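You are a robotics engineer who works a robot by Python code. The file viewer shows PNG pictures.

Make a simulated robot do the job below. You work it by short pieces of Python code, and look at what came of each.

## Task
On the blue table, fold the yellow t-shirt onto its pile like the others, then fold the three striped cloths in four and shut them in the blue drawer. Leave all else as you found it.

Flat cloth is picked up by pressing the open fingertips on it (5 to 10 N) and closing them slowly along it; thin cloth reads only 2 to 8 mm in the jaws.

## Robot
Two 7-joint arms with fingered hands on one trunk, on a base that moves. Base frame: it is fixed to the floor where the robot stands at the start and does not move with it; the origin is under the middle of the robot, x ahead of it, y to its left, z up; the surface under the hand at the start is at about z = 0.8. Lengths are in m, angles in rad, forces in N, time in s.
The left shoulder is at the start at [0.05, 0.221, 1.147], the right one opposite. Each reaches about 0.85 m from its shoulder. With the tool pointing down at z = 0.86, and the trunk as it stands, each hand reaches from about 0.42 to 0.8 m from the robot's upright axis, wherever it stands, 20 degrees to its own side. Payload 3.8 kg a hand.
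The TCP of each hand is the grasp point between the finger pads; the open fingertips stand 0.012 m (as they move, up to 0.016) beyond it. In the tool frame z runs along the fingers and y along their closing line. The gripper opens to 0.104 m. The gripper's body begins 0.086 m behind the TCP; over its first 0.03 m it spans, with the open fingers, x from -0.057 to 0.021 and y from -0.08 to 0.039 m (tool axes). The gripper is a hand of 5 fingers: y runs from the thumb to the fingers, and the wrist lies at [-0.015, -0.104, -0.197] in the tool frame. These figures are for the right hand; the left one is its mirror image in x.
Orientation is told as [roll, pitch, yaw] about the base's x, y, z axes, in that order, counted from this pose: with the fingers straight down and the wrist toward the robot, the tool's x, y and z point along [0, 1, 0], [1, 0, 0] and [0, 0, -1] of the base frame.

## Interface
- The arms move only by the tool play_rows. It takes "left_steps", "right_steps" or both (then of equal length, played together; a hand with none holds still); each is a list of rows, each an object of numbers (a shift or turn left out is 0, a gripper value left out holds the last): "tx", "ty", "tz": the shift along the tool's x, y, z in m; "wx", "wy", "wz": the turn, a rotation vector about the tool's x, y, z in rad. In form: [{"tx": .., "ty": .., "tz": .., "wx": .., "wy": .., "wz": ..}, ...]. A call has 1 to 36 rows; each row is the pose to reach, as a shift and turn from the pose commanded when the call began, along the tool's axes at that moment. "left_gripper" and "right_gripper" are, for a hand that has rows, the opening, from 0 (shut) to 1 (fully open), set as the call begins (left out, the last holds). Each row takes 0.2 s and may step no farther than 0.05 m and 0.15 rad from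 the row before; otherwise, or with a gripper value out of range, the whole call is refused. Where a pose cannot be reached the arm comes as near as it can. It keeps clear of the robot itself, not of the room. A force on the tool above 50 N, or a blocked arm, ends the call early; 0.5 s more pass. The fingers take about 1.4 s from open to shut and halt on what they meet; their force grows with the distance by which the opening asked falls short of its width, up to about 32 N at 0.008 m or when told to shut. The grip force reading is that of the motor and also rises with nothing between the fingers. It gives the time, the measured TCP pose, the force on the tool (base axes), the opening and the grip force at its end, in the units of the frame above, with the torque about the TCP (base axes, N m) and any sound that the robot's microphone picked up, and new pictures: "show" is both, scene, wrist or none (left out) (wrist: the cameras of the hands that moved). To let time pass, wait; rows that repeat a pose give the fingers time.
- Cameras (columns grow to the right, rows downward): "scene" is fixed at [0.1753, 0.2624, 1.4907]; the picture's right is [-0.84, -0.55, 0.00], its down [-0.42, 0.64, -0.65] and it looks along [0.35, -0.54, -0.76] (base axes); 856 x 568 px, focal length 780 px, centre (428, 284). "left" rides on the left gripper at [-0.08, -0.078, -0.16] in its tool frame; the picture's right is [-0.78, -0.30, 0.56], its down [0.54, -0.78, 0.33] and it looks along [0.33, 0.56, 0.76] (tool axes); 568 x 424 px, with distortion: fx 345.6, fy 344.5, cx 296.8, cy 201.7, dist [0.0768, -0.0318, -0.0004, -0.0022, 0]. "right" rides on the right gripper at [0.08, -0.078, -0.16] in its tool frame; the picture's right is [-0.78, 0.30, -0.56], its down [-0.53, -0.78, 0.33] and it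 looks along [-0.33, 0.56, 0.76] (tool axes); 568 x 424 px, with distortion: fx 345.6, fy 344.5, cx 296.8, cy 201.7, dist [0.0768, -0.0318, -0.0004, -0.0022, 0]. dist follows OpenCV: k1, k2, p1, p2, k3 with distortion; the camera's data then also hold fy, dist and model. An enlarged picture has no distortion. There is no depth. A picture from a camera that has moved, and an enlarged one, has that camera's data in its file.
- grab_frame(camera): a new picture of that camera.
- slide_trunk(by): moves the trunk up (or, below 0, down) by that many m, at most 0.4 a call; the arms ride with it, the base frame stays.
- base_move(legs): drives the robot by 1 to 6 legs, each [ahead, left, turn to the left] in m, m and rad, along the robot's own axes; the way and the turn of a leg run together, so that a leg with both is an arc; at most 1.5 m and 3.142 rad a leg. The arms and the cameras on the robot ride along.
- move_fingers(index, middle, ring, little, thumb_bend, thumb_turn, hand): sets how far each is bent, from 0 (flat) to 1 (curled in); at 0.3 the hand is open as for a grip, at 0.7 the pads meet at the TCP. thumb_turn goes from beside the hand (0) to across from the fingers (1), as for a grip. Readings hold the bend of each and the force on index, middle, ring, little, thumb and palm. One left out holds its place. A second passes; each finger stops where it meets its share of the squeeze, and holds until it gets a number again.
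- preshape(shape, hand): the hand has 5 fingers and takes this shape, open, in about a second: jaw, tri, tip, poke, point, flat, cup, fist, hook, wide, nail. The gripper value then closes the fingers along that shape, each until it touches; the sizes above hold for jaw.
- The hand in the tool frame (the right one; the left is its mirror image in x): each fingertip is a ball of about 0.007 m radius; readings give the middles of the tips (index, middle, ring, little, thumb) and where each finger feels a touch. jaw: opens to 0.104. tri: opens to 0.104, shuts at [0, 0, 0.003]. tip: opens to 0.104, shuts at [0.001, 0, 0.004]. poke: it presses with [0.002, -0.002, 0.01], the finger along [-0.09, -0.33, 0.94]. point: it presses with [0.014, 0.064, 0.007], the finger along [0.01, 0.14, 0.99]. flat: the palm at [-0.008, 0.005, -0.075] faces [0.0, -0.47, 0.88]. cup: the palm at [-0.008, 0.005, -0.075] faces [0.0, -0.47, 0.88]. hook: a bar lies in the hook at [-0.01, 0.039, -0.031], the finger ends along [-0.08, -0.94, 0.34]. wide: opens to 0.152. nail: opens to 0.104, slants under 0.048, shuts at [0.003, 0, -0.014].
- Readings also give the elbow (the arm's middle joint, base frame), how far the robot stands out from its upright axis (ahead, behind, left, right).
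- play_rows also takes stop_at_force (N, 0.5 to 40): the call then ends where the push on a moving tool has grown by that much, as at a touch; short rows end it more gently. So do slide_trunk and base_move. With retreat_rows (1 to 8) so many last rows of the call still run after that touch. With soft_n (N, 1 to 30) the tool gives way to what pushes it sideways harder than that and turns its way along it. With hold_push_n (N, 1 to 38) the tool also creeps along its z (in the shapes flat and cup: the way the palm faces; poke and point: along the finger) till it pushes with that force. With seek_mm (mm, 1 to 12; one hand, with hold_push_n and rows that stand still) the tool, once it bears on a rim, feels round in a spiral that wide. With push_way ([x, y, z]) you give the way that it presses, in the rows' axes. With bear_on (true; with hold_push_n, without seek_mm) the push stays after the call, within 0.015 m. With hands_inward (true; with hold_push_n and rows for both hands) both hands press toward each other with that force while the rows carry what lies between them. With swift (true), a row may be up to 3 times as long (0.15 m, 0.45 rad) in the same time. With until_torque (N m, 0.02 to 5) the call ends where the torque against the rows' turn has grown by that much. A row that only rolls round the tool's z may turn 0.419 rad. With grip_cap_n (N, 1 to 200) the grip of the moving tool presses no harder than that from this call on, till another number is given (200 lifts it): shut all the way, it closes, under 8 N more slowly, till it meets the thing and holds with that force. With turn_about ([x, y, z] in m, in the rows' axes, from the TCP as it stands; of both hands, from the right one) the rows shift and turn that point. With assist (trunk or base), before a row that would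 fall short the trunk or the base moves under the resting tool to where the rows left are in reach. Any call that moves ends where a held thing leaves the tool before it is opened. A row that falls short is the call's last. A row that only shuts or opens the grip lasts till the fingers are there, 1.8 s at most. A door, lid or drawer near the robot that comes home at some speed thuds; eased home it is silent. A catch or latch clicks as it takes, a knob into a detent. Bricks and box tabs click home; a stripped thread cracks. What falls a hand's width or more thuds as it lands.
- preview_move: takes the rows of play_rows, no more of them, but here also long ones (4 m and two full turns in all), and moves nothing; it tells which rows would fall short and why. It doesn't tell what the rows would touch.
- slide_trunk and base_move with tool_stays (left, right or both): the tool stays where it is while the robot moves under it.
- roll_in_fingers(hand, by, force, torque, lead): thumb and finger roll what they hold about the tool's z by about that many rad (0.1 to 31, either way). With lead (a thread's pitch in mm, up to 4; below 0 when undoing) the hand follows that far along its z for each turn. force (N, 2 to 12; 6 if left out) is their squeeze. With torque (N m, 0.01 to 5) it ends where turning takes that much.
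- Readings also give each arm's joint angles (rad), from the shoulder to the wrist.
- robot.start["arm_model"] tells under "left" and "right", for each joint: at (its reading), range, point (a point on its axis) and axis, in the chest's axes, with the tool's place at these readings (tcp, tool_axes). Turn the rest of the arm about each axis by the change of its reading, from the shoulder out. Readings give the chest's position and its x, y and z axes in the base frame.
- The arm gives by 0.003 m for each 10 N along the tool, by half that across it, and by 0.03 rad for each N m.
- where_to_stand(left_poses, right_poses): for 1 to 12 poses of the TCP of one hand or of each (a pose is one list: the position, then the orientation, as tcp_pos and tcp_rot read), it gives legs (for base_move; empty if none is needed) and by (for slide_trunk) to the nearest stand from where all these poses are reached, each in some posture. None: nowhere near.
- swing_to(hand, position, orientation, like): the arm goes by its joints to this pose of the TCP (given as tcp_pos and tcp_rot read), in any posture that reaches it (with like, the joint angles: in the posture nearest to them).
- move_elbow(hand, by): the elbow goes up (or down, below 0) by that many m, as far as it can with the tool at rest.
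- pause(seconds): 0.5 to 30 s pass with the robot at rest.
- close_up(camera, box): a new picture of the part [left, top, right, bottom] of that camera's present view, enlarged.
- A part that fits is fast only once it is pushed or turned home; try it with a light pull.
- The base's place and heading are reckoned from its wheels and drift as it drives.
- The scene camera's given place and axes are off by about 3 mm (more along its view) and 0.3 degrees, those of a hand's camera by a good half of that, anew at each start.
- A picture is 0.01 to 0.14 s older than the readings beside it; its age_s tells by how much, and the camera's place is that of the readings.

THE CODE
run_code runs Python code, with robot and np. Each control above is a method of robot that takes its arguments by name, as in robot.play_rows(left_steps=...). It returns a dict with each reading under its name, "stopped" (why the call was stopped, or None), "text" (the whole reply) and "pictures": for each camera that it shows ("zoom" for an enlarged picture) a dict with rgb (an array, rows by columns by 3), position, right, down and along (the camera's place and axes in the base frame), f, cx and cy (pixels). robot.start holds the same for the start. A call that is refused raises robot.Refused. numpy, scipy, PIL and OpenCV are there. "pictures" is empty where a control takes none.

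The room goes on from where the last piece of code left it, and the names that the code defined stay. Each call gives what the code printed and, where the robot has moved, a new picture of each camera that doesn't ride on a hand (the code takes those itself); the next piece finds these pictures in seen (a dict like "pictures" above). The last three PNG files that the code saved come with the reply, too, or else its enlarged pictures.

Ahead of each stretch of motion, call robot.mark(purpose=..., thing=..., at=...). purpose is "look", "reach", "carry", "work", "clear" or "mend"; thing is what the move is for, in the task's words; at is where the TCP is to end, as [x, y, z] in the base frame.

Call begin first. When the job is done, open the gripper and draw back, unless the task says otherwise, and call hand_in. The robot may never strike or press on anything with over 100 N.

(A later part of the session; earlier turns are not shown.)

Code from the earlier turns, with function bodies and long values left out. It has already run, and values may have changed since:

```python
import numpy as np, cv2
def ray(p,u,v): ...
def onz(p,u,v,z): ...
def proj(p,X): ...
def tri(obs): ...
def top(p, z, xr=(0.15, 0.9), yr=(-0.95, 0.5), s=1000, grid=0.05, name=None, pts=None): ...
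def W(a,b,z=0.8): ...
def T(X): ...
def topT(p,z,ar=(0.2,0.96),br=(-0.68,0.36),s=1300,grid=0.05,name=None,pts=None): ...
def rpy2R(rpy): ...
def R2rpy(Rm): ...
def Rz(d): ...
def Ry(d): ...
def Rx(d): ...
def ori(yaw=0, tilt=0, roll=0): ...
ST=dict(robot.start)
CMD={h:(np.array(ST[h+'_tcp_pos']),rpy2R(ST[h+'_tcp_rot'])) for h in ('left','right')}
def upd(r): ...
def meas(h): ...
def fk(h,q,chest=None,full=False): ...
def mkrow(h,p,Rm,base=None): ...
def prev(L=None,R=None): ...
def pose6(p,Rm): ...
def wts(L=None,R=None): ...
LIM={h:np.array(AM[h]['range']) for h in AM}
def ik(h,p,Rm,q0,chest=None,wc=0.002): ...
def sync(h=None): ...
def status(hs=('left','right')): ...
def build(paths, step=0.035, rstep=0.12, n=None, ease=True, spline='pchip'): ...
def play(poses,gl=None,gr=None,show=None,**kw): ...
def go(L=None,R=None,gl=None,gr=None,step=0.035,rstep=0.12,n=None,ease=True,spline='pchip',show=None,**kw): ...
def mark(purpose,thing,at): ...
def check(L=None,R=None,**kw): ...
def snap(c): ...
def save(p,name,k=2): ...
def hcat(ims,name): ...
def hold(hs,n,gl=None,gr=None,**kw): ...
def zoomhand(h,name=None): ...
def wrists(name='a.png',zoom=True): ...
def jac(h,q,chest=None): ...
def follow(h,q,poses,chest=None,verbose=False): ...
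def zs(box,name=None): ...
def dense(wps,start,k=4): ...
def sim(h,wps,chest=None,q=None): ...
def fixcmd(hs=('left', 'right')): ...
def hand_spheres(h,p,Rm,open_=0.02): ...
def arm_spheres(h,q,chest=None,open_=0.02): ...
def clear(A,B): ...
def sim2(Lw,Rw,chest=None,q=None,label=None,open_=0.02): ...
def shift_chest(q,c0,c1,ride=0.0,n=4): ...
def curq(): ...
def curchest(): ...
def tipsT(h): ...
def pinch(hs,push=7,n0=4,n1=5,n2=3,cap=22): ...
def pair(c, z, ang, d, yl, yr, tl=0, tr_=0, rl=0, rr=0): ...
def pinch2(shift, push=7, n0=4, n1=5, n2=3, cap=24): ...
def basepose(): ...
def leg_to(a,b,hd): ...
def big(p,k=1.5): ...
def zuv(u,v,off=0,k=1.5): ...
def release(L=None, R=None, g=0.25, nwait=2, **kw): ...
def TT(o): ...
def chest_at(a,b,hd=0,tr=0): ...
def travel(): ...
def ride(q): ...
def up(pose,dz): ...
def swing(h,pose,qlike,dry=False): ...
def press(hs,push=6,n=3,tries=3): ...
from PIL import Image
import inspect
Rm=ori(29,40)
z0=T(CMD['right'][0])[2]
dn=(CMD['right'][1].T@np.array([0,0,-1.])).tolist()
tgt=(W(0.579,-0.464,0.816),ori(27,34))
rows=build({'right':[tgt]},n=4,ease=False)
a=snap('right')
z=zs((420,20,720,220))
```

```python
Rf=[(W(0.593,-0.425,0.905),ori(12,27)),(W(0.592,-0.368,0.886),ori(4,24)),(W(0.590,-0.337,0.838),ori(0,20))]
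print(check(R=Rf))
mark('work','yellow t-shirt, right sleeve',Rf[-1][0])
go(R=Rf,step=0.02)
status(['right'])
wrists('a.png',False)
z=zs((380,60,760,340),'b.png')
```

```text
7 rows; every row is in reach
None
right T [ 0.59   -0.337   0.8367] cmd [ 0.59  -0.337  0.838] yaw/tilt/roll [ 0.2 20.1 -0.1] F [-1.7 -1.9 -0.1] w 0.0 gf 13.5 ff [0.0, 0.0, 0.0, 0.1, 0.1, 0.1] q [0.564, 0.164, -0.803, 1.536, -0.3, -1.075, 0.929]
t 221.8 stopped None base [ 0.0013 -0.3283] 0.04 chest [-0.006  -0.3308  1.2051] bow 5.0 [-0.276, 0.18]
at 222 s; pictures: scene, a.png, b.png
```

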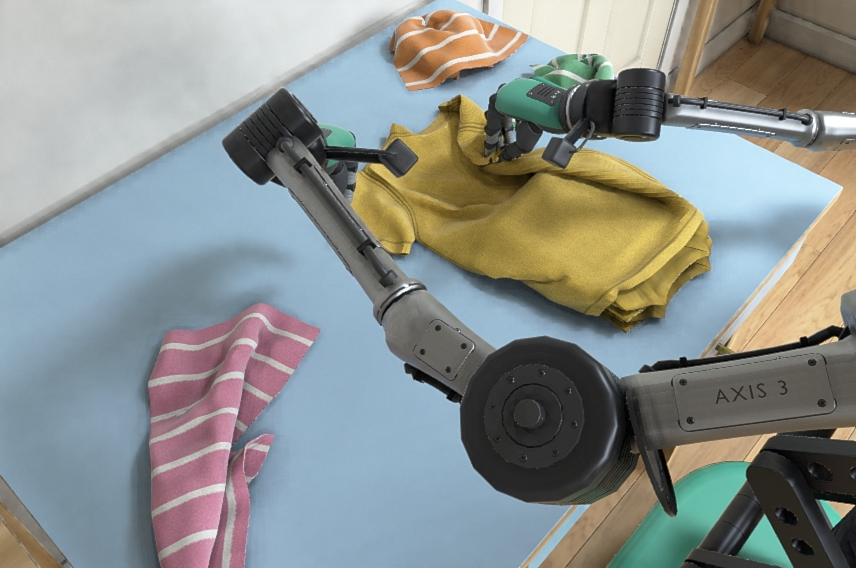

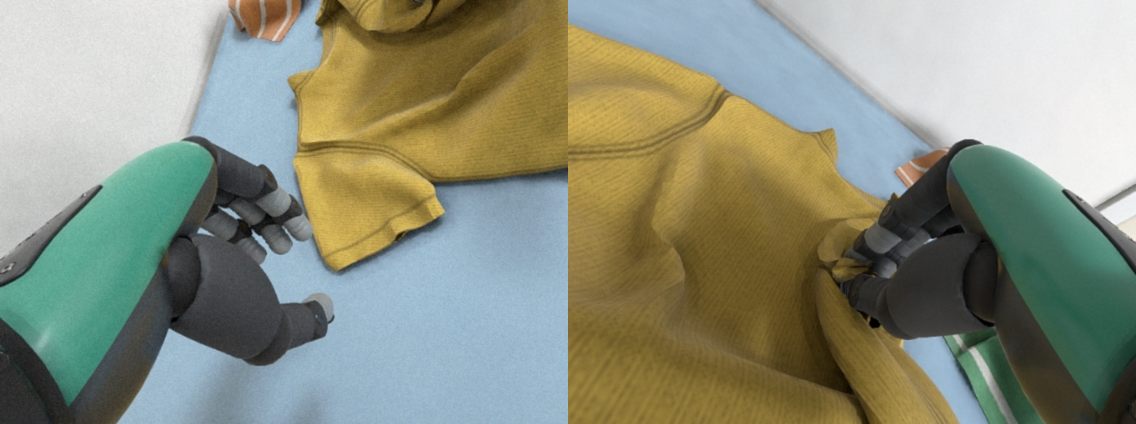

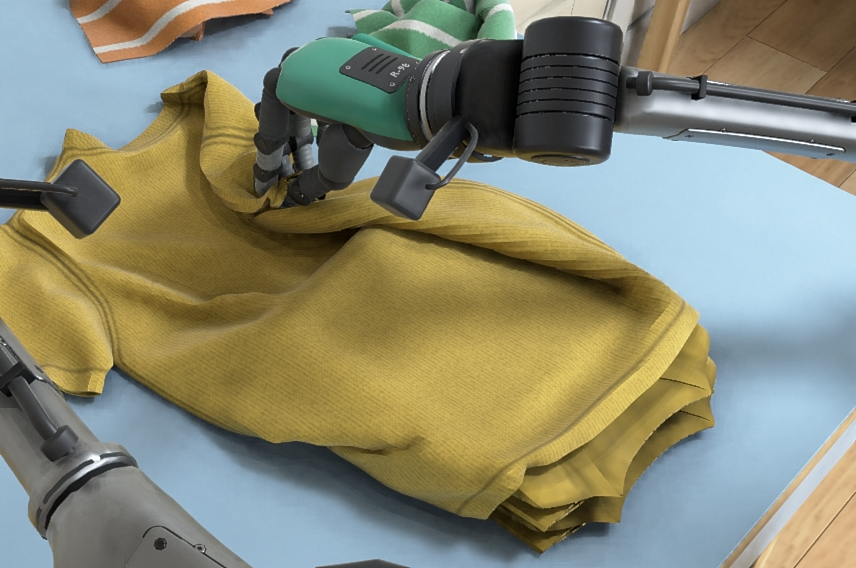

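```python
z=zs((330,60,760,345))
i1=topT(z,0.81,(0.26,0.80),(-0.55,-0.08),1400)
i2=topT(z,0.852,(0.26,0.80),(-0.55,-0.08),1400)
hcat([i1,i2],'a.png')
z2=zs((600,150,740,260),'b.png')
```

```text
at 222 s; pictures: a.png, b.png
```

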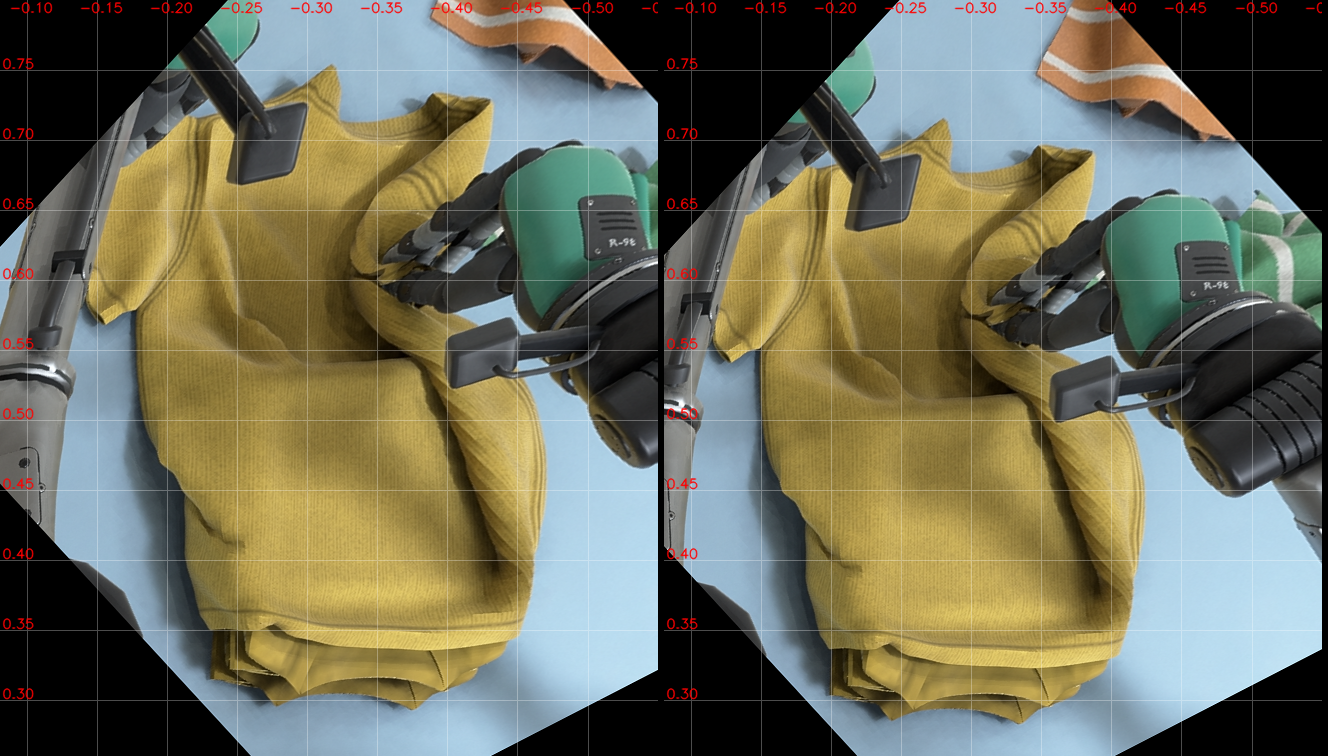

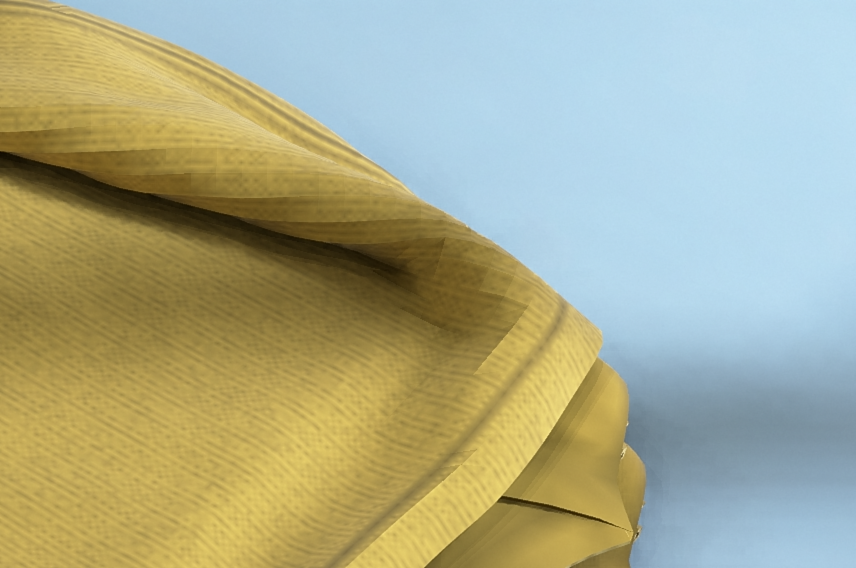

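```python
pr=snap('right'); pl=snap('left')
i1=topT(pr,0.808,(0.40,0.80),(-0.55,-0.08),1400)
i2=topT(pl,0.808,(0.40,0.80),(-0.55,-0.08),1400)
hcat([i1,i2],'a.png')
```

```text
at 222 s; pictures: a.png
```

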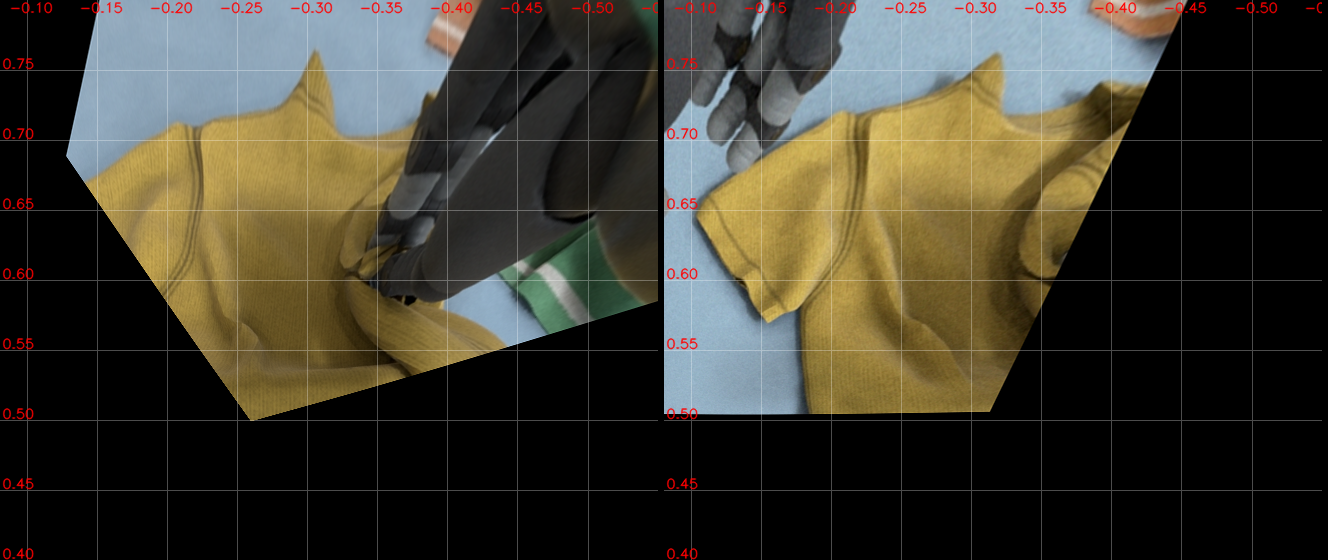

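```python
for yaw,tilt in [(80,20),(60,20),(45,20),(90,30),(20,20)]:
    wps=[(W(0.585,-0.355,0.89),ori(5,20)),(W(0.46,-0.47,0.90),ori(yaw*0.7,tilt)),(W(0.36,-0.48,0.86),ori(yaw,tilt)),(W(0.35,-0.45,0.815),ori(yaw,tilt)),(W(0.34,-0.42,0.92),ori(yaw,tilt)),(W(0.335,-0.34,0.868),ori(yaw-10,tilt-10))]
    sim2([CMD['left']]*len(wps),wps,label=f'{yaw},{tilt}')
```

```text
80,20 l: err 0.000@0 marg 0.83 j4@5 elb [0.24 0.06 1.08] | r: err 0.000@1 marg 0.24 j4@5 elb [ 0.19 -0.61  0.96] |  clear (0.173, 11, 11) @ 0
60,20 l: err 0.000@0 marg 0.83 j4@5 elb [0.24 0.06 1.08] | r: err 0.000@2 marg 0.08 j4@4 elb [ 0.19 -0.61  0.96] |  clear (0.173, 11, 11) @ 0
45,20 l: err 0.000@0 marg 0.83 j4@5 elb [0.24 0.06 1.08] | r: err 0.036@4 marg 0.01 j4@5 elb [ 0.08 -0.71  0.96] |  clear (0.173, 11, 11) @ 0
90,30 l: err 0.000@0 marg 0.83 j4@4 elb [0.24 0.06 1.08] | r: err 0.000@1 marg 0.35 j4@5 elb [ 0.19 -0.61  0.96] |  clear (0.173, 11, 11) @ 0
20,20 l: err 0.000@0 marg 0.83 j4@5 elb [0.24 0.06 1.08] | r: err 0.078@4 marg 0.04 j4@2 elb [ 0.07 -0.66  0.93] |  clear (0.173, 11, 11) @ 0
at 222 s; pictures: none, as the robot has not moved
```

```python
pl_=(W(0.592,-0.340,0.827),ori(0,18))
go(R=[pl_],n=1,ease=False)
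mark('reach','yellow t-shirt, right hem corner',W(0.37,-0.49,0.885))
release(R=[pl_,(W(0.594,-0.342,0.865),ori(2,18)),(W(0.57,-0.37,0.915),ori(15,20)),(W(0.46,-0.47,0.92),ori(55,20)),(W(0.37,-0.49,0.885),ori(80,20))],g=0.3,nwait=3,step=0.04,rstep=0.14)
status(['right'])
pr=snap('right')
Image.fromarray(big(pr) if False else cv2.resize(pr['rgb'],None,fx=2,fy=2,interpolation=cv2.INTER_CUBIC)).save('a.png')
z=zs((380,60,760,340),'b.png')
```

```text
right T [ 0.3702 -0.4894  0.8848] cmd [ 0.37  -0.49   0.885] yaw/tilt/roll [79.9 20.3 -0.2] F [ 0.7  0.9 -0.7] w 0.0327 gf 0.1 ff [0.1, 0.0, 0.1, 0.0, 0.0, 0.0] q [0.284, 1.257, -0.581, 2.04, 2.056, -0.801, -1.23]
t 226.7 stopped None base [ 0.0013 -0.3283] 0.04 chest [-0.0058 -0.3308  1.2052] bow 5.0 [-0.276, 0.18]
at 227 s; pictures: scene, a.png, b.png
```

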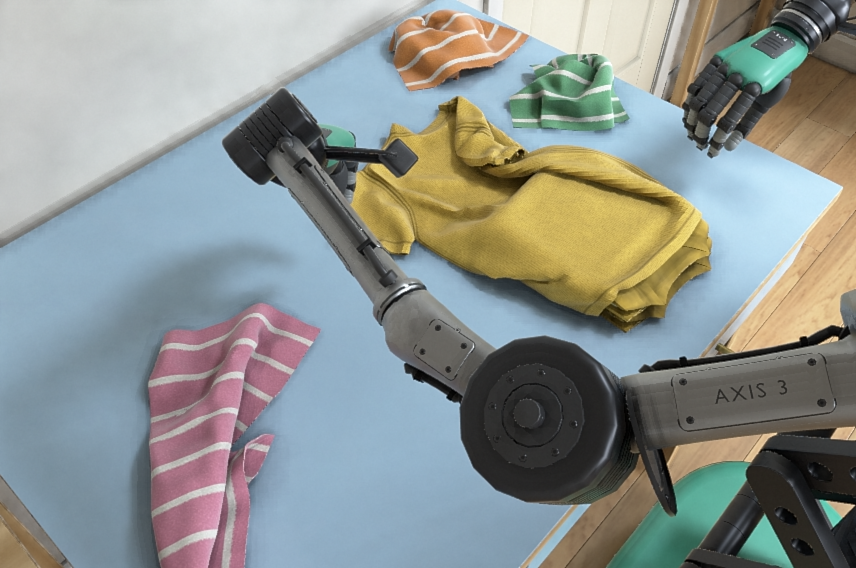

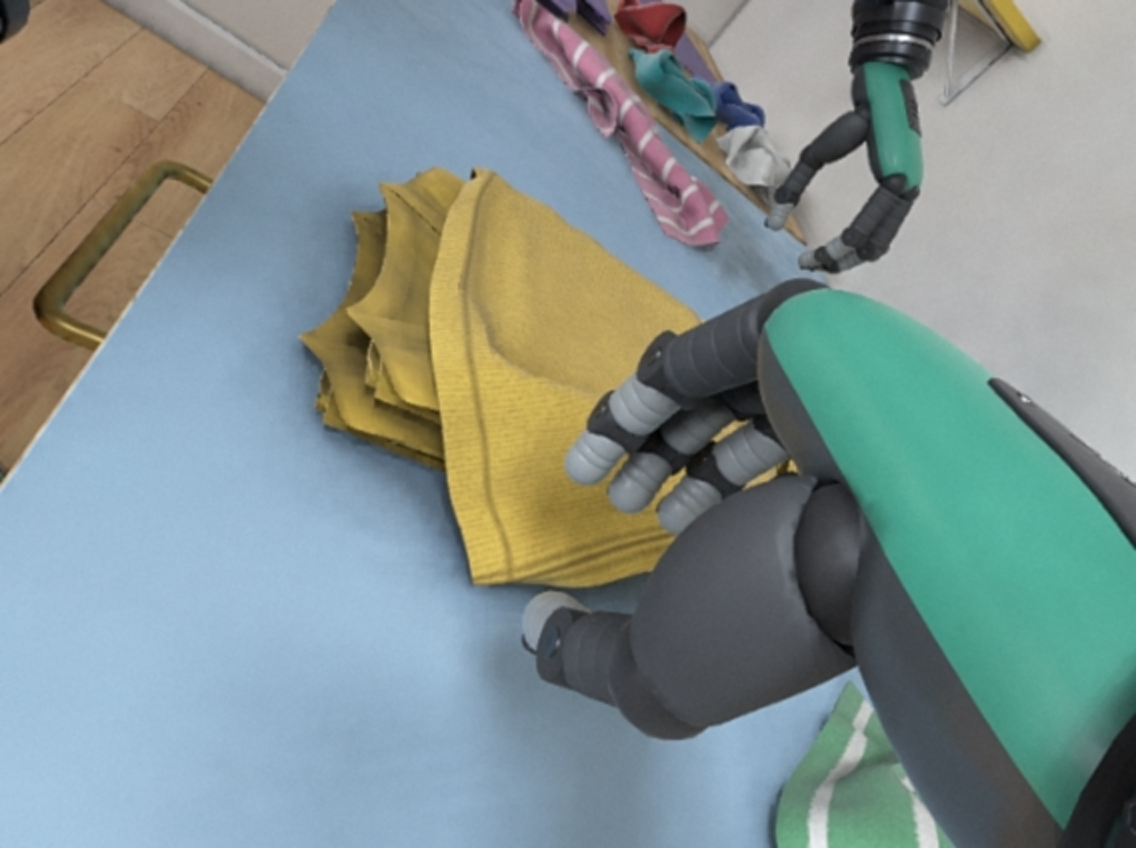

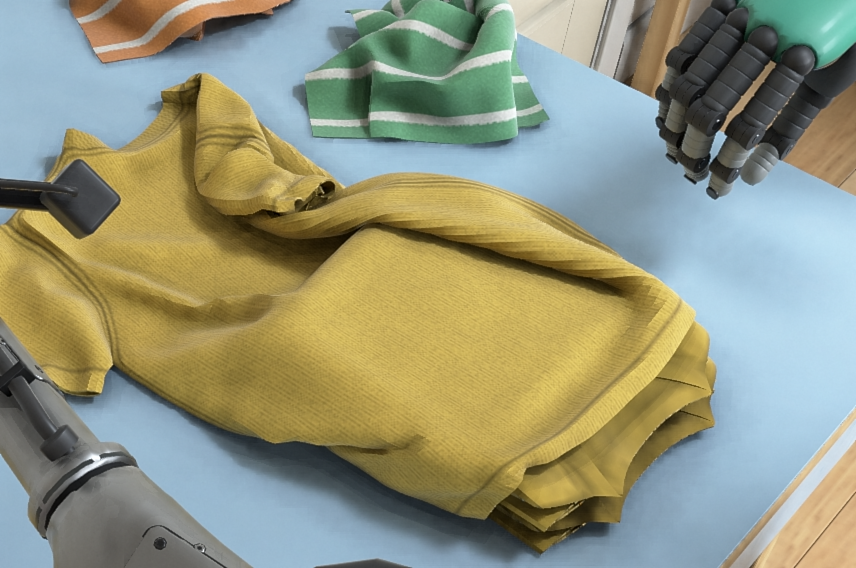

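```python
a=robot.close_up(camera='right',box=[170,170,370,320])['pictures']['zoom']
Image.fromarray(cv2.resize(a['rgb'],None,fx=2,fy=2,interpolation=cv2.INTER_CUBIC)).save('a.png')
for zz in (0.802,0.81,0.82):
    print(zz,[T(onz(pr,u/2,v/2,zz)).round(3).tolist() for u,v in [(474,584),(585,588),(650,572),(445,468),(325,425)]])
print(T(pr['position']))
```

```text
0.802 [[0.386, -0.457, 0.802], [0.441, -0.441, 0.802], [0.483, -0.418, 0.802], [0.368, -0.409, 0.802], [0.317, -0.412, 0.802]]
0.81 [[0.382, -0.463, 0.81], [0.434, -0.447, 0.81], [0.474, -0.425, 0.81], [0.364, -0.416, 0.81], [0.315, -0.419, 0.81]]
0.82 [[0.376, -0.47, 0.82], [0.426, -0.455, 0.82], [0.464, -0.434, 0.82], [0.359, -0.425, 0.82], [0.313, -0.429, 0.82]]
[ 0.2684 -0.6005  1.0079]
at 227 s; pictures: a.png
```

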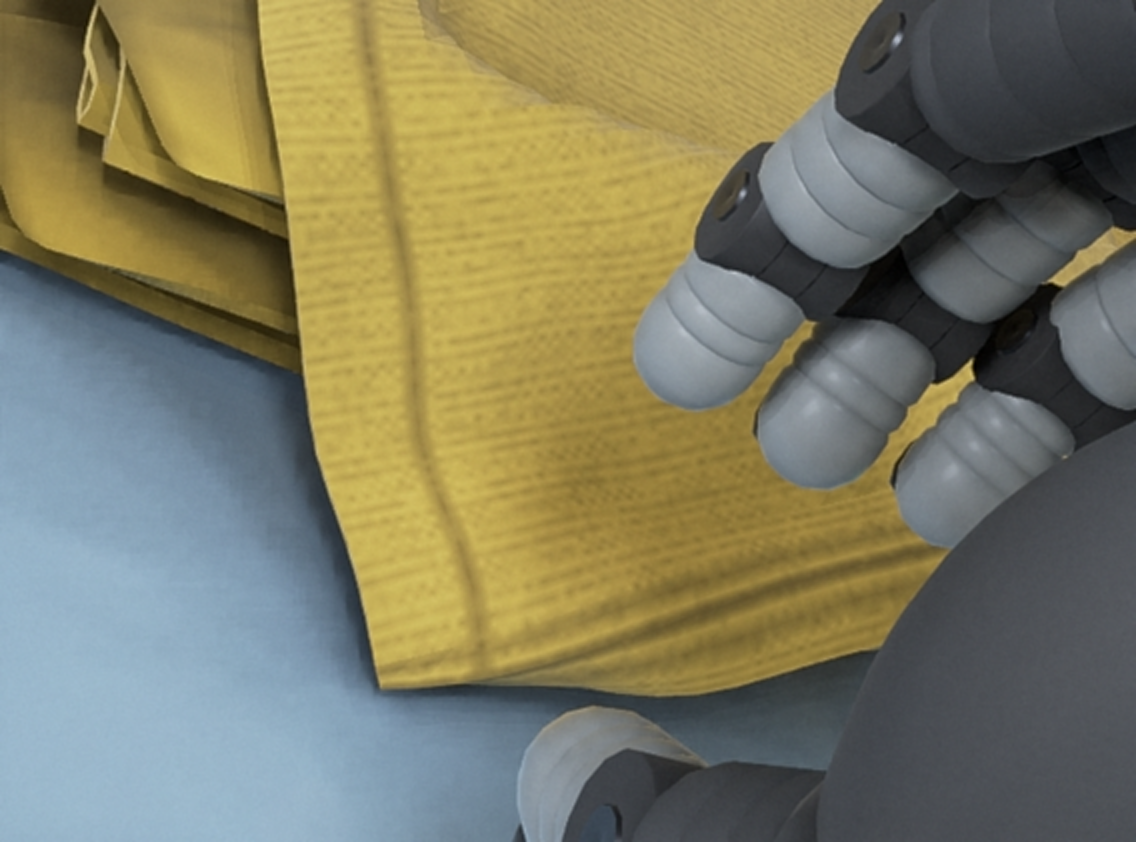

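```python
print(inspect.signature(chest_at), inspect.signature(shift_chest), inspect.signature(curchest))
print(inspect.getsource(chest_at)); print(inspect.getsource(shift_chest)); print(LIM['right'])
for dz in (0.05,0.10,0.15):
  ch=chest_at(0.0013,-0.3283,0.0,0.05+dz)
  for yaw,tilt in [(8,6),(15,6)]:
    wps=[(W(0.385,-0.46,0.89),ori(yaw+20,tilt)),(W(0.39,-0.446,0.84),ori(yaw,tilt,3)),(W(0.392,-0.444,0.812),ori(yaw,tilt,3)),(W(0.38,-0.455,0.86),ori(yaw+20,tilt)),(W(0.365,-0.42,0.915),ori(60,tilt)),(W(0.35,-0.345,0.868),ori(85,10))]
    sim2([up(CMD['left'],dz)]*len(wps),wps,chest=ch,label=f'{dz} {yaw},{tilt}')
```

```text
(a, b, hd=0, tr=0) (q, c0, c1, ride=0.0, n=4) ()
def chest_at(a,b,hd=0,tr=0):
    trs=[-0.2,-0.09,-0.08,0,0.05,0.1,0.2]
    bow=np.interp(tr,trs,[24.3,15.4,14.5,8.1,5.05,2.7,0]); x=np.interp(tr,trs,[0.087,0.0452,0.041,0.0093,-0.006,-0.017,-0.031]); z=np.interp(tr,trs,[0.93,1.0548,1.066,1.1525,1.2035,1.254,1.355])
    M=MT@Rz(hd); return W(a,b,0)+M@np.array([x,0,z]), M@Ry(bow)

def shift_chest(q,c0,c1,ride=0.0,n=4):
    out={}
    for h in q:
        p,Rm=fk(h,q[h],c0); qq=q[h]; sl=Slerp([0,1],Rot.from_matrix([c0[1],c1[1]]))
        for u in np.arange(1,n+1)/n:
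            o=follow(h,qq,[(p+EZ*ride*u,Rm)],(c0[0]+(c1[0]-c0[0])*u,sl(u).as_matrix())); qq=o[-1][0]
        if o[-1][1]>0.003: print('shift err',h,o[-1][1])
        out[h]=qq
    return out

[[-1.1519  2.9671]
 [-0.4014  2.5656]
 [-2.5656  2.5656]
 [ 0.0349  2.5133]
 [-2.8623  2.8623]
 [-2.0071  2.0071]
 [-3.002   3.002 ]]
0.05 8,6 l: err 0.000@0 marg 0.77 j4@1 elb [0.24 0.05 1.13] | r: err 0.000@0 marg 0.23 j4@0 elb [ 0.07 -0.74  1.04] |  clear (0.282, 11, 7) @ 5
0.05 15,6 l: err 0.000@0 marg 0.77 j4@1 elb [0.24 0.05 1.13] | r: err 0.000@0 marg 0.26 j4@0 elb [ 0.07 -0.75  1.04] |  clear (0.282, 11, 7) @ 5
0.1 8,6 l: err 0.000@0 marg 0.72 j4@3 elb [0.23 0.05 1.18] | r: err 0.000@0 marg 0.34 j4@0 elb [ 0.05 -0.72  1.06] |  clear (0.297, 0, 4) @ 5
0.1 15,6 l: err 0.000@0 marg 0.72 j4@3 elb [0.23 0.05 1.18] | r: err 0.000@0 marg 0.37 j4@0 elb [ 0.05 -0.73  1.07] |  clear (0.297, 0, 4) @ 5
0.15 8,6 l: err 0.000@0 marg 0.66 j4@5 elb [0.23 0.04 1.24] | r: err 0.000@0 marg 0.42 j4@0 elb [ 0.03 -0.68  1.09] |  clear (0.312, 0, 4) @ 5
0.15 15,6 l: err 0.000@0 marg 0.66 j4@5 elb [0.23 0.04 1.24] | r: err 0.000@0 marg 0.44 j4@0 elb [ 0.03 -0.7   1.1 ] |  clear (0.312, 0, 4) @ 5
at 227 s; pictures: none, as the robot has not moved
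```

```python
Rh=ori(10,6,3)
wps=[(W(0.385,-0.468,0.872),ori(42,12)),(W(0.392,-0.447,0.838),Rh)]
full=wps+[(W(0.392,-0.445,0.812),Rh),(W(0.385,-0.455,0.86),ori(30,6)),(W(0.368,-0.42,0.912),ori(60,6)),(W(0.35,-0.345,0.868),ori(85,10))]
sim2([CMD['left']]*len(full),full,label='now')
check(R=full)
```

```text
now l: err 0.000@0 marg 0.83 j4@2 elb [0.24 0.06 1.08] | r: err 0.000@0 marg 0.16 j4@4 elb [ 0.08 -0.76  1.  ] |  clear (0.26, 11, 4) @ 5
24 rows; every row is in reach
at 227 s; pictures: scene
```

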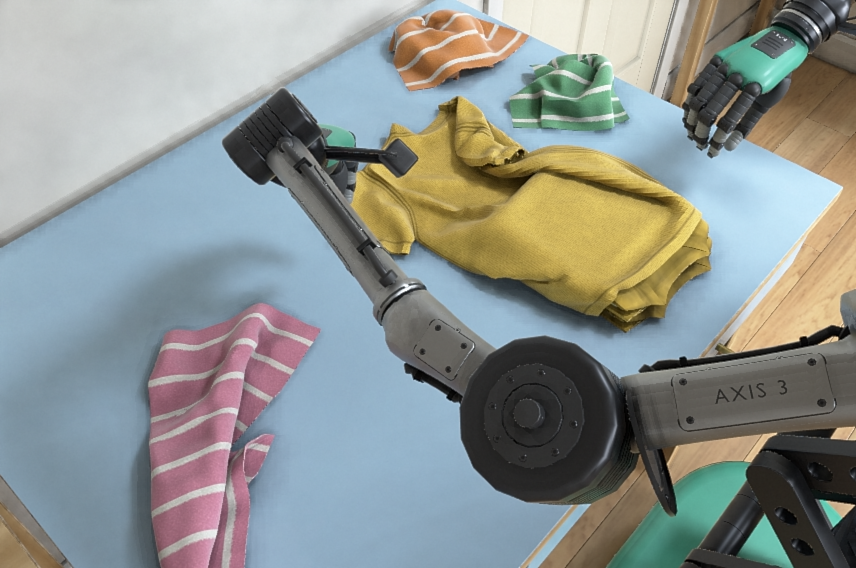

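```python
wps=[(W(0.385,-0.470,0.872),ori(42,12)),(W(0.392,-0.450,0.845),Rh)]
mark('reach','yellow t-shirt, right hem corner',W(0.392,-0.445,0.812))
go(R=wps,gr=0.34,step=0.03,rstep=0.14)
status(['right']); print(tipsT('right'))
pr2=snap('right')
a2=robot.close_up(camera='right',box=[150,130,400,350])['pictures']['zoom']
im=a2['rgb'].copy()
for X in tipsT('right')[[0,1,2,4]]:
    X=W(X[0],X[1],0.801); uv=proj(a2,X); cv2.circle(im,(int(uv[0]),int(uv[1])),5,(255,0,0),1)
uv=proj(a2,W(0.386,-0.457,0.802)); cv2.circle(im,(int(uv[0]),int(uv[1])),3,(0,0,255),-1)
Image.fromarray(cv2.resize(im,None,fx=2,fy=2,interpolation=cv2.INTER_CUBIC)).save('a.png')
```

```text
right T [ 0.3921 -0.4496  0.8445] cmd [ 0.392 -0.45   0.845] yaw/tilt/roll [9.8 6.  2.9] F [-1.7 -1.3 -1.3] w 0.0361 gf 0.0 ff [0.0, 0.0, 0.0, 0.0, 0.0, 0.1] q [0.168, 0.836, -0.674, 2.334, 0.169, -1.196, 0.876]
t 229.3 stopped None base [ 0.0013 -0.3283] 0.04 chest [-0.0057 -0.3307  1.2046] bow 5.0 [-0.276, 0.18]
[[ 0.4163 -0.4385  0.8439]
 [ 0.4188 -0.4558  0.8425]
 [ 0.4211 -0.4722  0.8455]
 [ 0.4248 -0.4873  0.8578]
 [ 0.367  -0.454   0.839 ]]
at 229 s; pictures: scene, a.png
```

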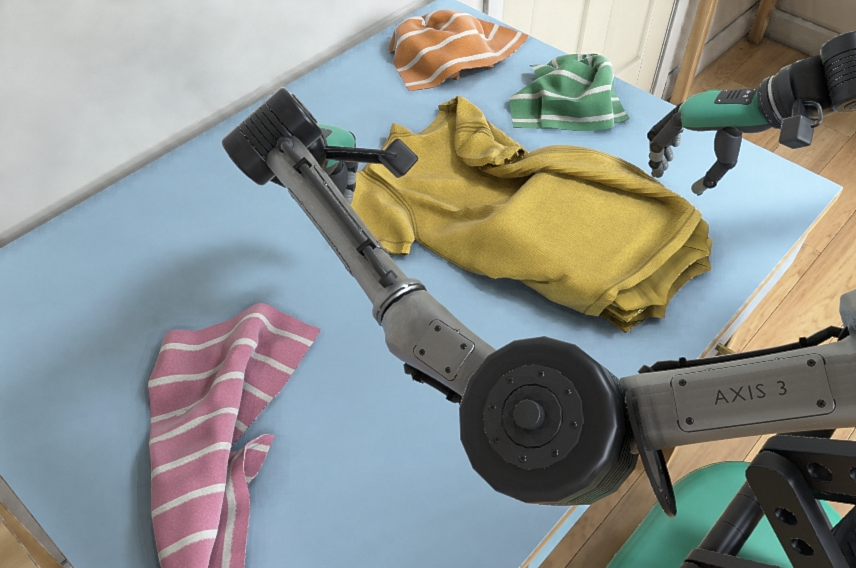

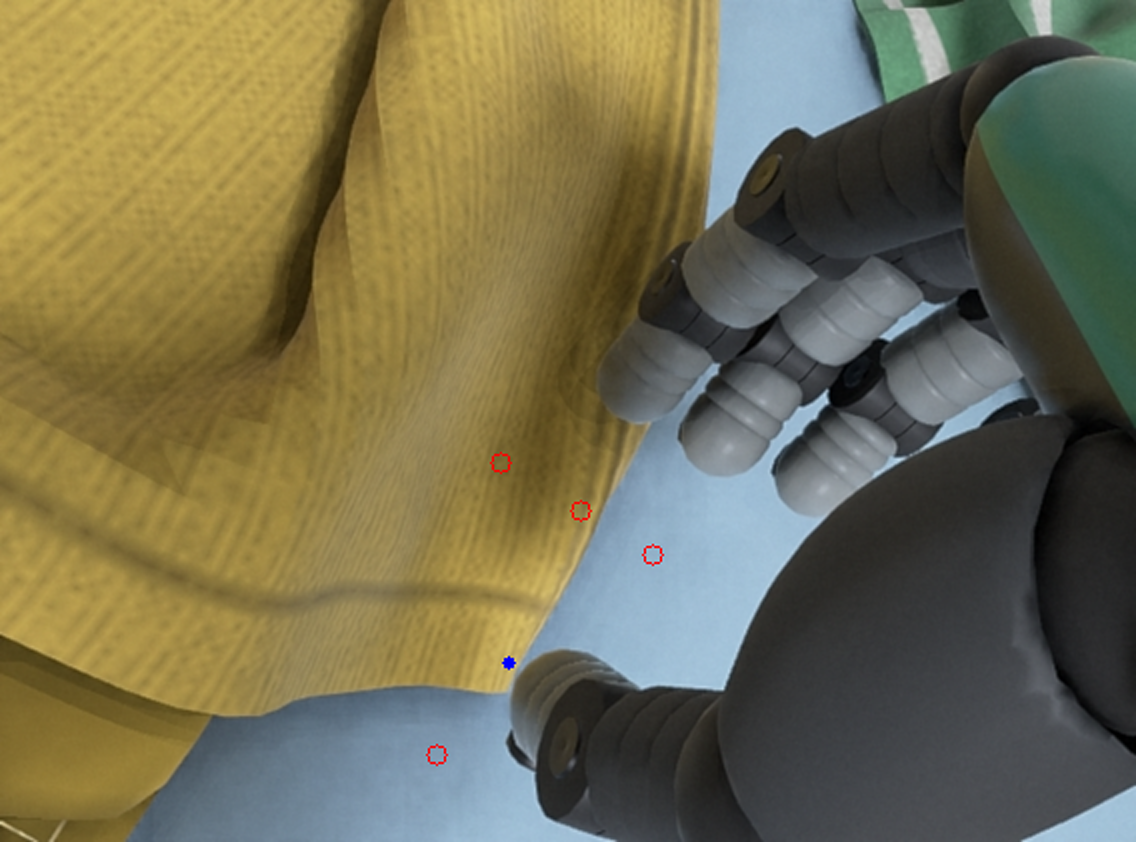

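```python
print(TT([(a,190,344),(a2,254,345)]))
go(R=[(W(0.393,-0.448,0.825),Rh),(W(0.394,-0.446,0.813),Rh)],step=0.014)
status(['right'])
hold(['right'],4,hold_push_n=7); status(['right'])
if ST['right_finger forces'][0]+ST['right_finger forces'][1]+ST['right_finger forces'][4]<4:
    hold(['right'],3,hold_push_n=7); status(['right'])
pinch2({'right':0.007},push=7,n0=0,cap=14)
print(ST['right_fingertips'])
a3=robot.close_up(camera='right',box=[150,130,400,350])['pictures']['zoom']
z=zs((600,130,760,260))
hcat([a3['rgb'],z['rgb']],'a.png')
```

```text
(array([ 0.3835, -0.4589,  0.8033]), array([0.0017, 0.0017]))
right T [ 0.394  -0.4459  0.812 ] cmd [ 0.394 -0.446  0.813] yaw/tilt/roll [10.1  6.   2.8] F [-1.8 -1.6 -1.1] w 0.0361 gf 0.1 ff [0.1, 0.0, 0.1, 0.1, 0.1, 0.0] q [0.14, 0.801, -0.709, 2.253, 0.099, -1.119, 0.88]
t 230.4 stopped None base [ 0.0013 -0.3283] 0.04 chest [-0.0057 -0.3307  1.2046] bow 5.0 [-0.276, 0.18]
right T [ 0.3939 -0.4458  0.8117] cmd [ 0.3939 -0.4458  0.8117] yaw/tilt/roll [10.1  5.8  2.8] F [-2.9 -3.2  6.7] w 0.0353 gf 0.0 ff [0.1, 0.0, 0.0, 0.1, 7.6, 0.1] q [0.141, 0.799, -0.709, 2.248, 0.106, -1.121, 0.876]
t 231.4 stopped None base [ 0.0012 -0.3285] 0.04 chest [-0.0065 -0.3309  1.2047] bow 4.9 [-0.276, 0.18]
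  widths [0.0]
right T [ 0.4018 -0.444   0.8092] cmd [ 0.4018 -0.444   0.8092] yaw/tilt/roll [10.1  6.1  2.8] F [-2.9 -1.1  2.9] w 0.0 gf 13.7 ff [0.1, 0.1, 0.1, 0.0, 0.1, 0.0] q [0.159, 0.782, -0.712, 2.222, 0.106, -1.112, 0.866]
t 234.1 stopped None base [ 0.0013 -0.3283] 0.04 chest [-0.0061 -0.3306  1.2046] bow 5.0 [-0.276, 0.18]
[[0.0064, 0.0071, 0.0056], [-0.0107, -0.0024, 0.0028], [-0.028, -0.0001, -0.0002], [-0.0431, 0.0019, -0.0123], [-0.0005, -0.0044, 0.0032]]
at 234 s; pictures: scene, a.png
```

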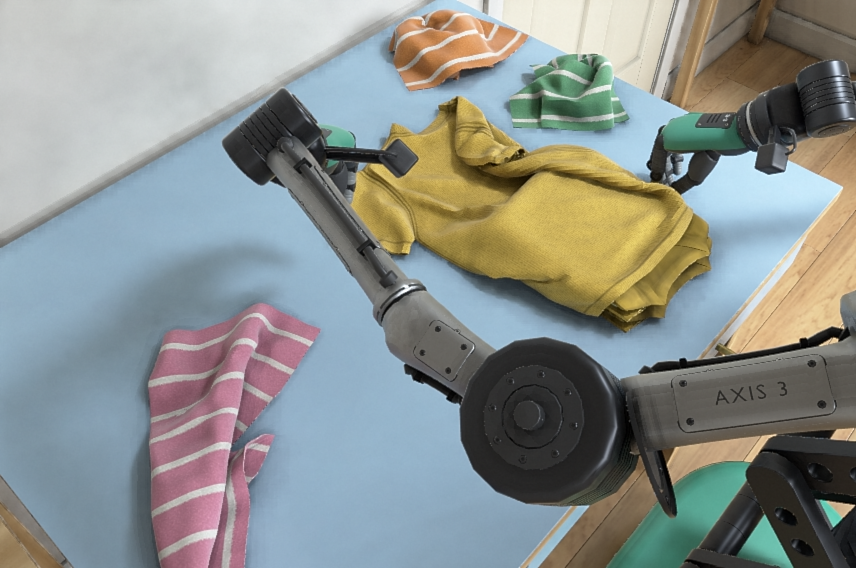

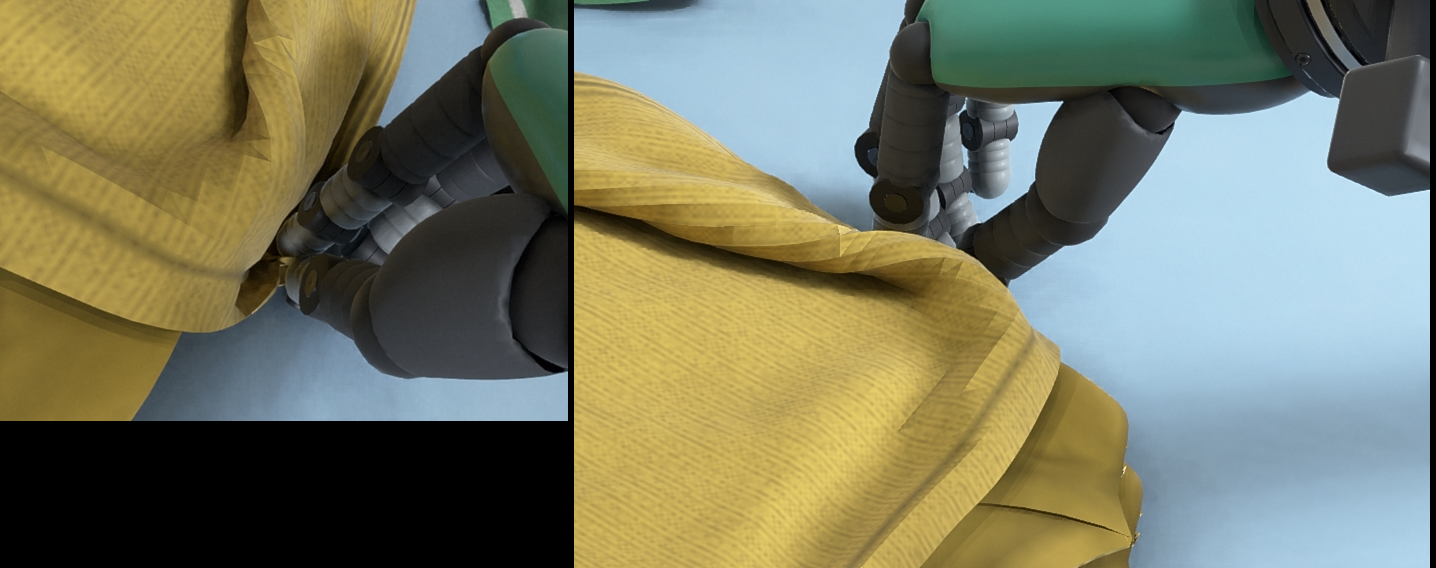

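```python
mark('work','yellow t-shirt, right hem corner',W(0.345,-0.345,0.872))
go(R=[(W(0.392,-0.462,0.84),ori(22,6,2)),(W(0.372,-0.462,0.88),ori(42,8)),(W(0.358,-0.432,0.912),ori(60,8))],step=0.02,rstep=0.13)
status(['right'])
a3=snap('right')
z=zs((560,100,790,300))
hcat([a3['rgb'],z['rgb']],'a.png')
```

```text
right T [ 0.3571 -0.432   0.9122] cmd [ 0.358 -0.432  0.912] yaw/tilt/roll [59.7  8.2  0.1] F [-0.1  0.2 -1. ] w 0.0 gf 13.6 ff [0.0, 0.1, 0.0, 0.0, 0.0, 0.0] q [0.447, 1.176, -0.702, 2.368, 1.147, -0.84, -0.068]
t 236.4 stopped None base [ 0.0013 -0.3283] 0.04 chest [-0.0056 -0.3308  1.2046] bow 5.0 [-0.276, 0.18]
at 237 s; pictures: scene, a.png
```

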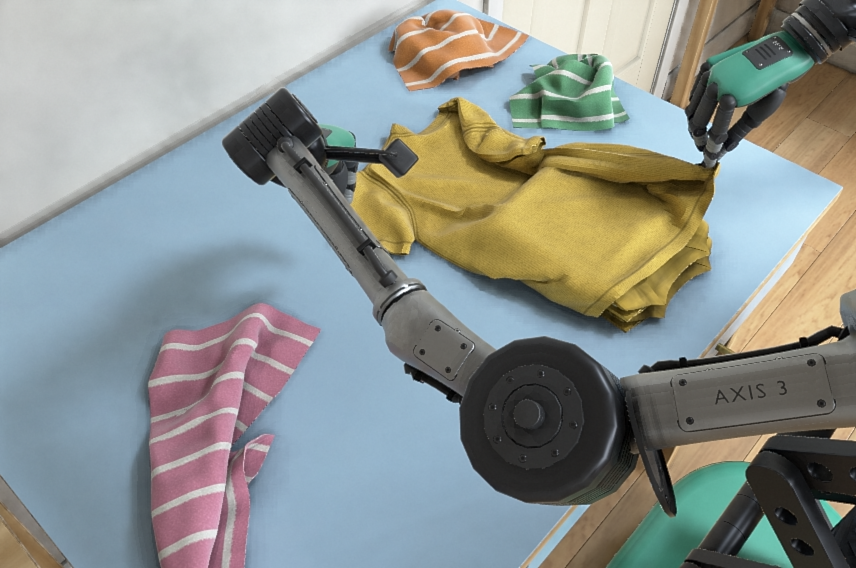

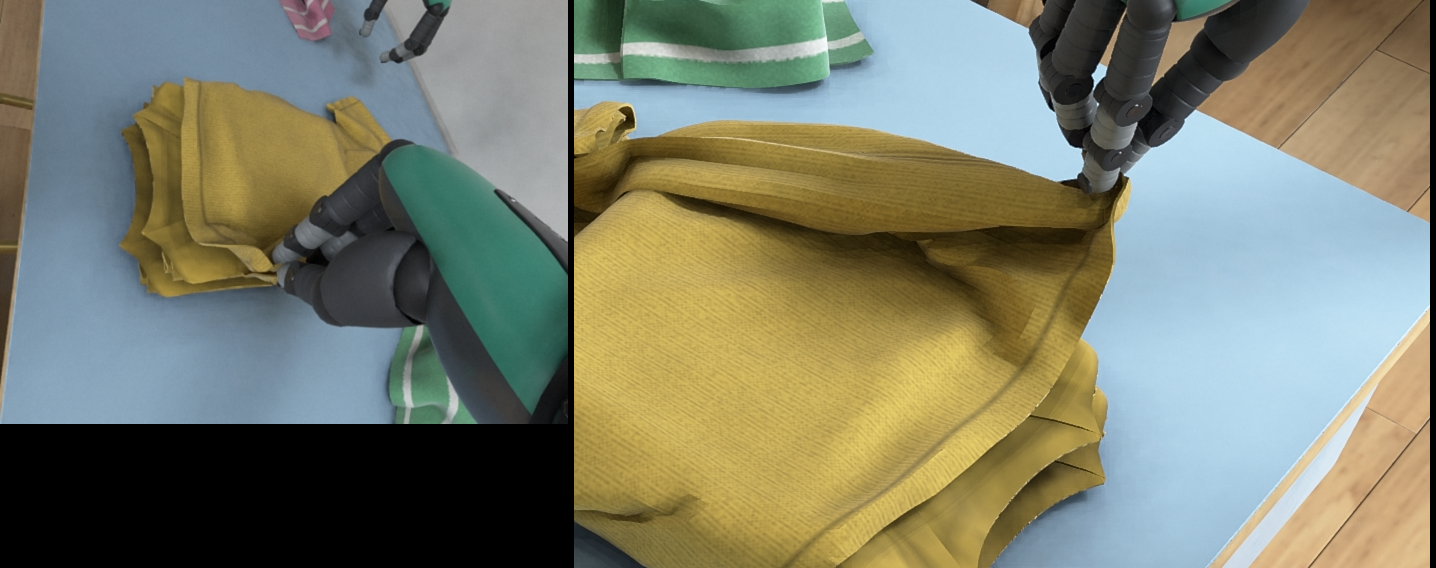

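```python
a4=robot.close_up(camera='right',box=[110,60,390,310])['pictures']['zoom']
z=zs((520,120,760,340))
i1=topT(a4,0.85,(0.26,0.56),(-0.50,-0.16),2000,grid=0.02)
i2=topT(z,0.85,(0.26,0.56),(-0.50,-0.16),2000,grid=0.02)
hcat([i1,i2],'a.png')
```

```text
at 237 s; pictures: a.png
```

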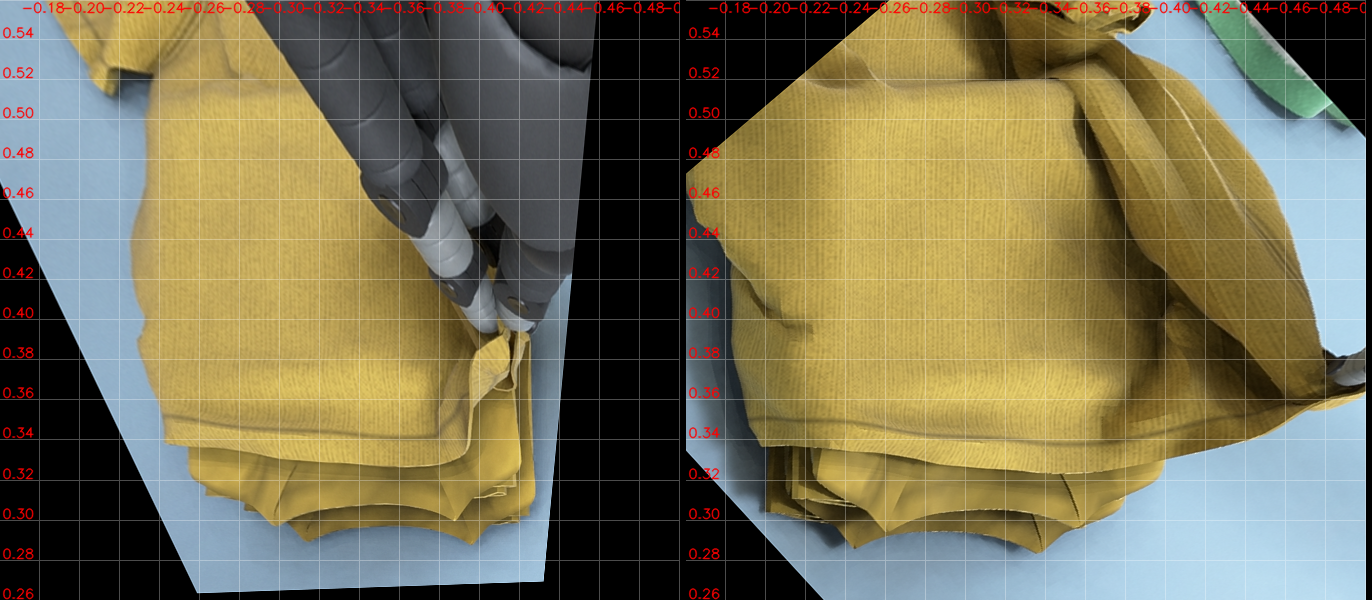

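```python
Rf=[(W(0.356,-0.395,0.908),ori(75,10)),(W(0.354,-0.366,0.886),ori(85,12)),(W(0.353,-0.358,0.870),ori(88,12))]
mark('work','yellow t-shirt, right hem corner',Rf[-1][0])
go(R=Rf,step=0.018,rstep=0.12)
status(['right'])
a4=snap('right')
z=zs((440,80,760,340))
hcat([a4['rgb'],z['rgb']],'a.png')
```

```text
right T [ 0.3529 -0.3575  0.8697] cmd [ 0.353 -0.358  0.87 ] yaw/tilt/roll [87.6 12.   0.1] F [ 0.6  0.9 -0.8] w 0.0 gf 13.7 ff [0.0, 0.1, 0.0, 0.1, 0.0, 0.0] q [0.579, 0.843, -0.873, 2.073, 1.435, -0.981, -0.716]
t 238.3 stopped None base [ 0.0013 -0.3283] 0.04 chest [-0.0056 -0.3307  1.2046] bow 5.0 [-0.276, 0.18]
at 238 s; pictures: scene, a.png
```

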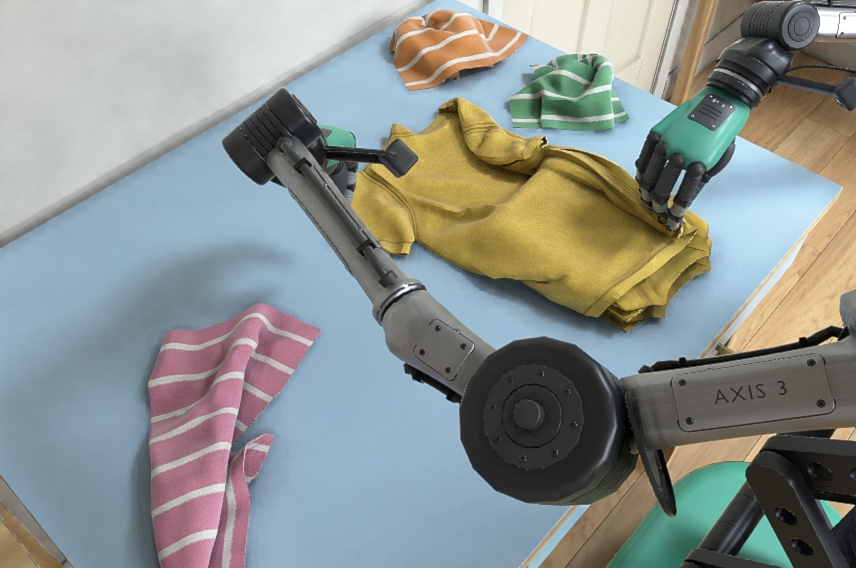

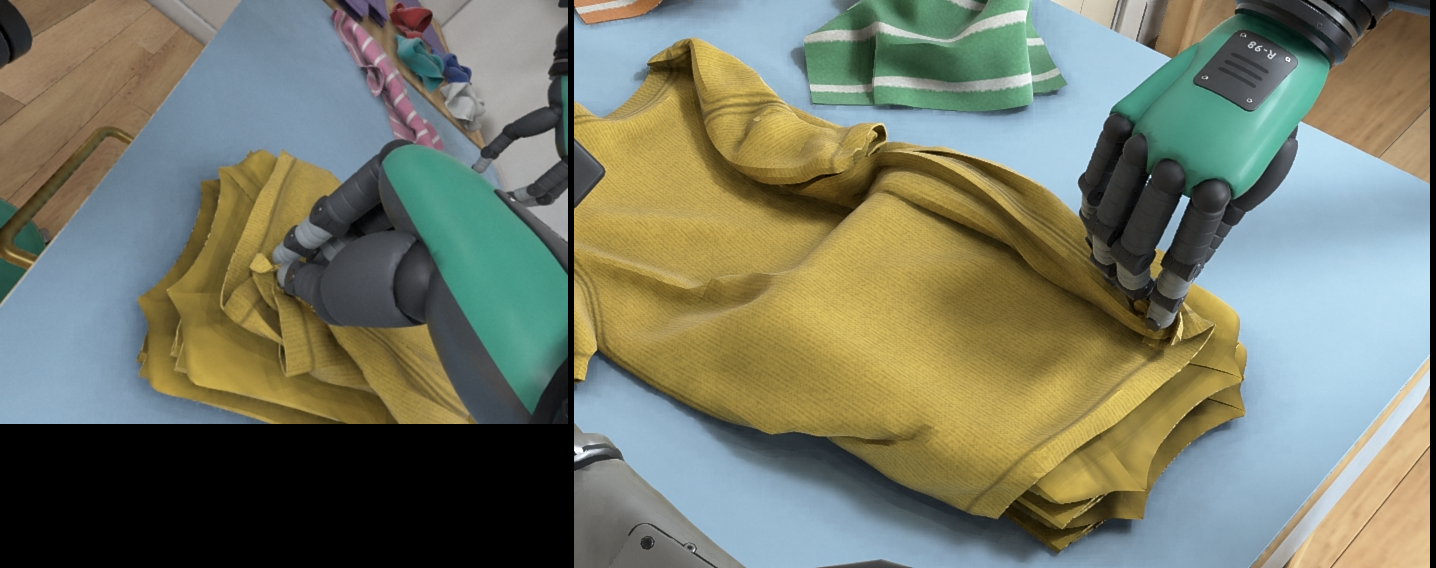

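```python
i1=topT(a4,0.85,(0.26,0.62),(-0.50,-0.20),2000,grid=0.02)
i2=topT(z,0.855,(0.26,0.62),(-0.50,-0.20),2000,grid=0.02)
hcat([i1,i2],'a.png')
b=robot.close_up(camera='right',box=[200,230,480,424])['pictures']['zoom']
z2=zs((520,120,700,250))
hcat([b['rgb'],z2['rgb']],'b.png')
```

```text
at 238 s; pictures: a.png, b.png
```

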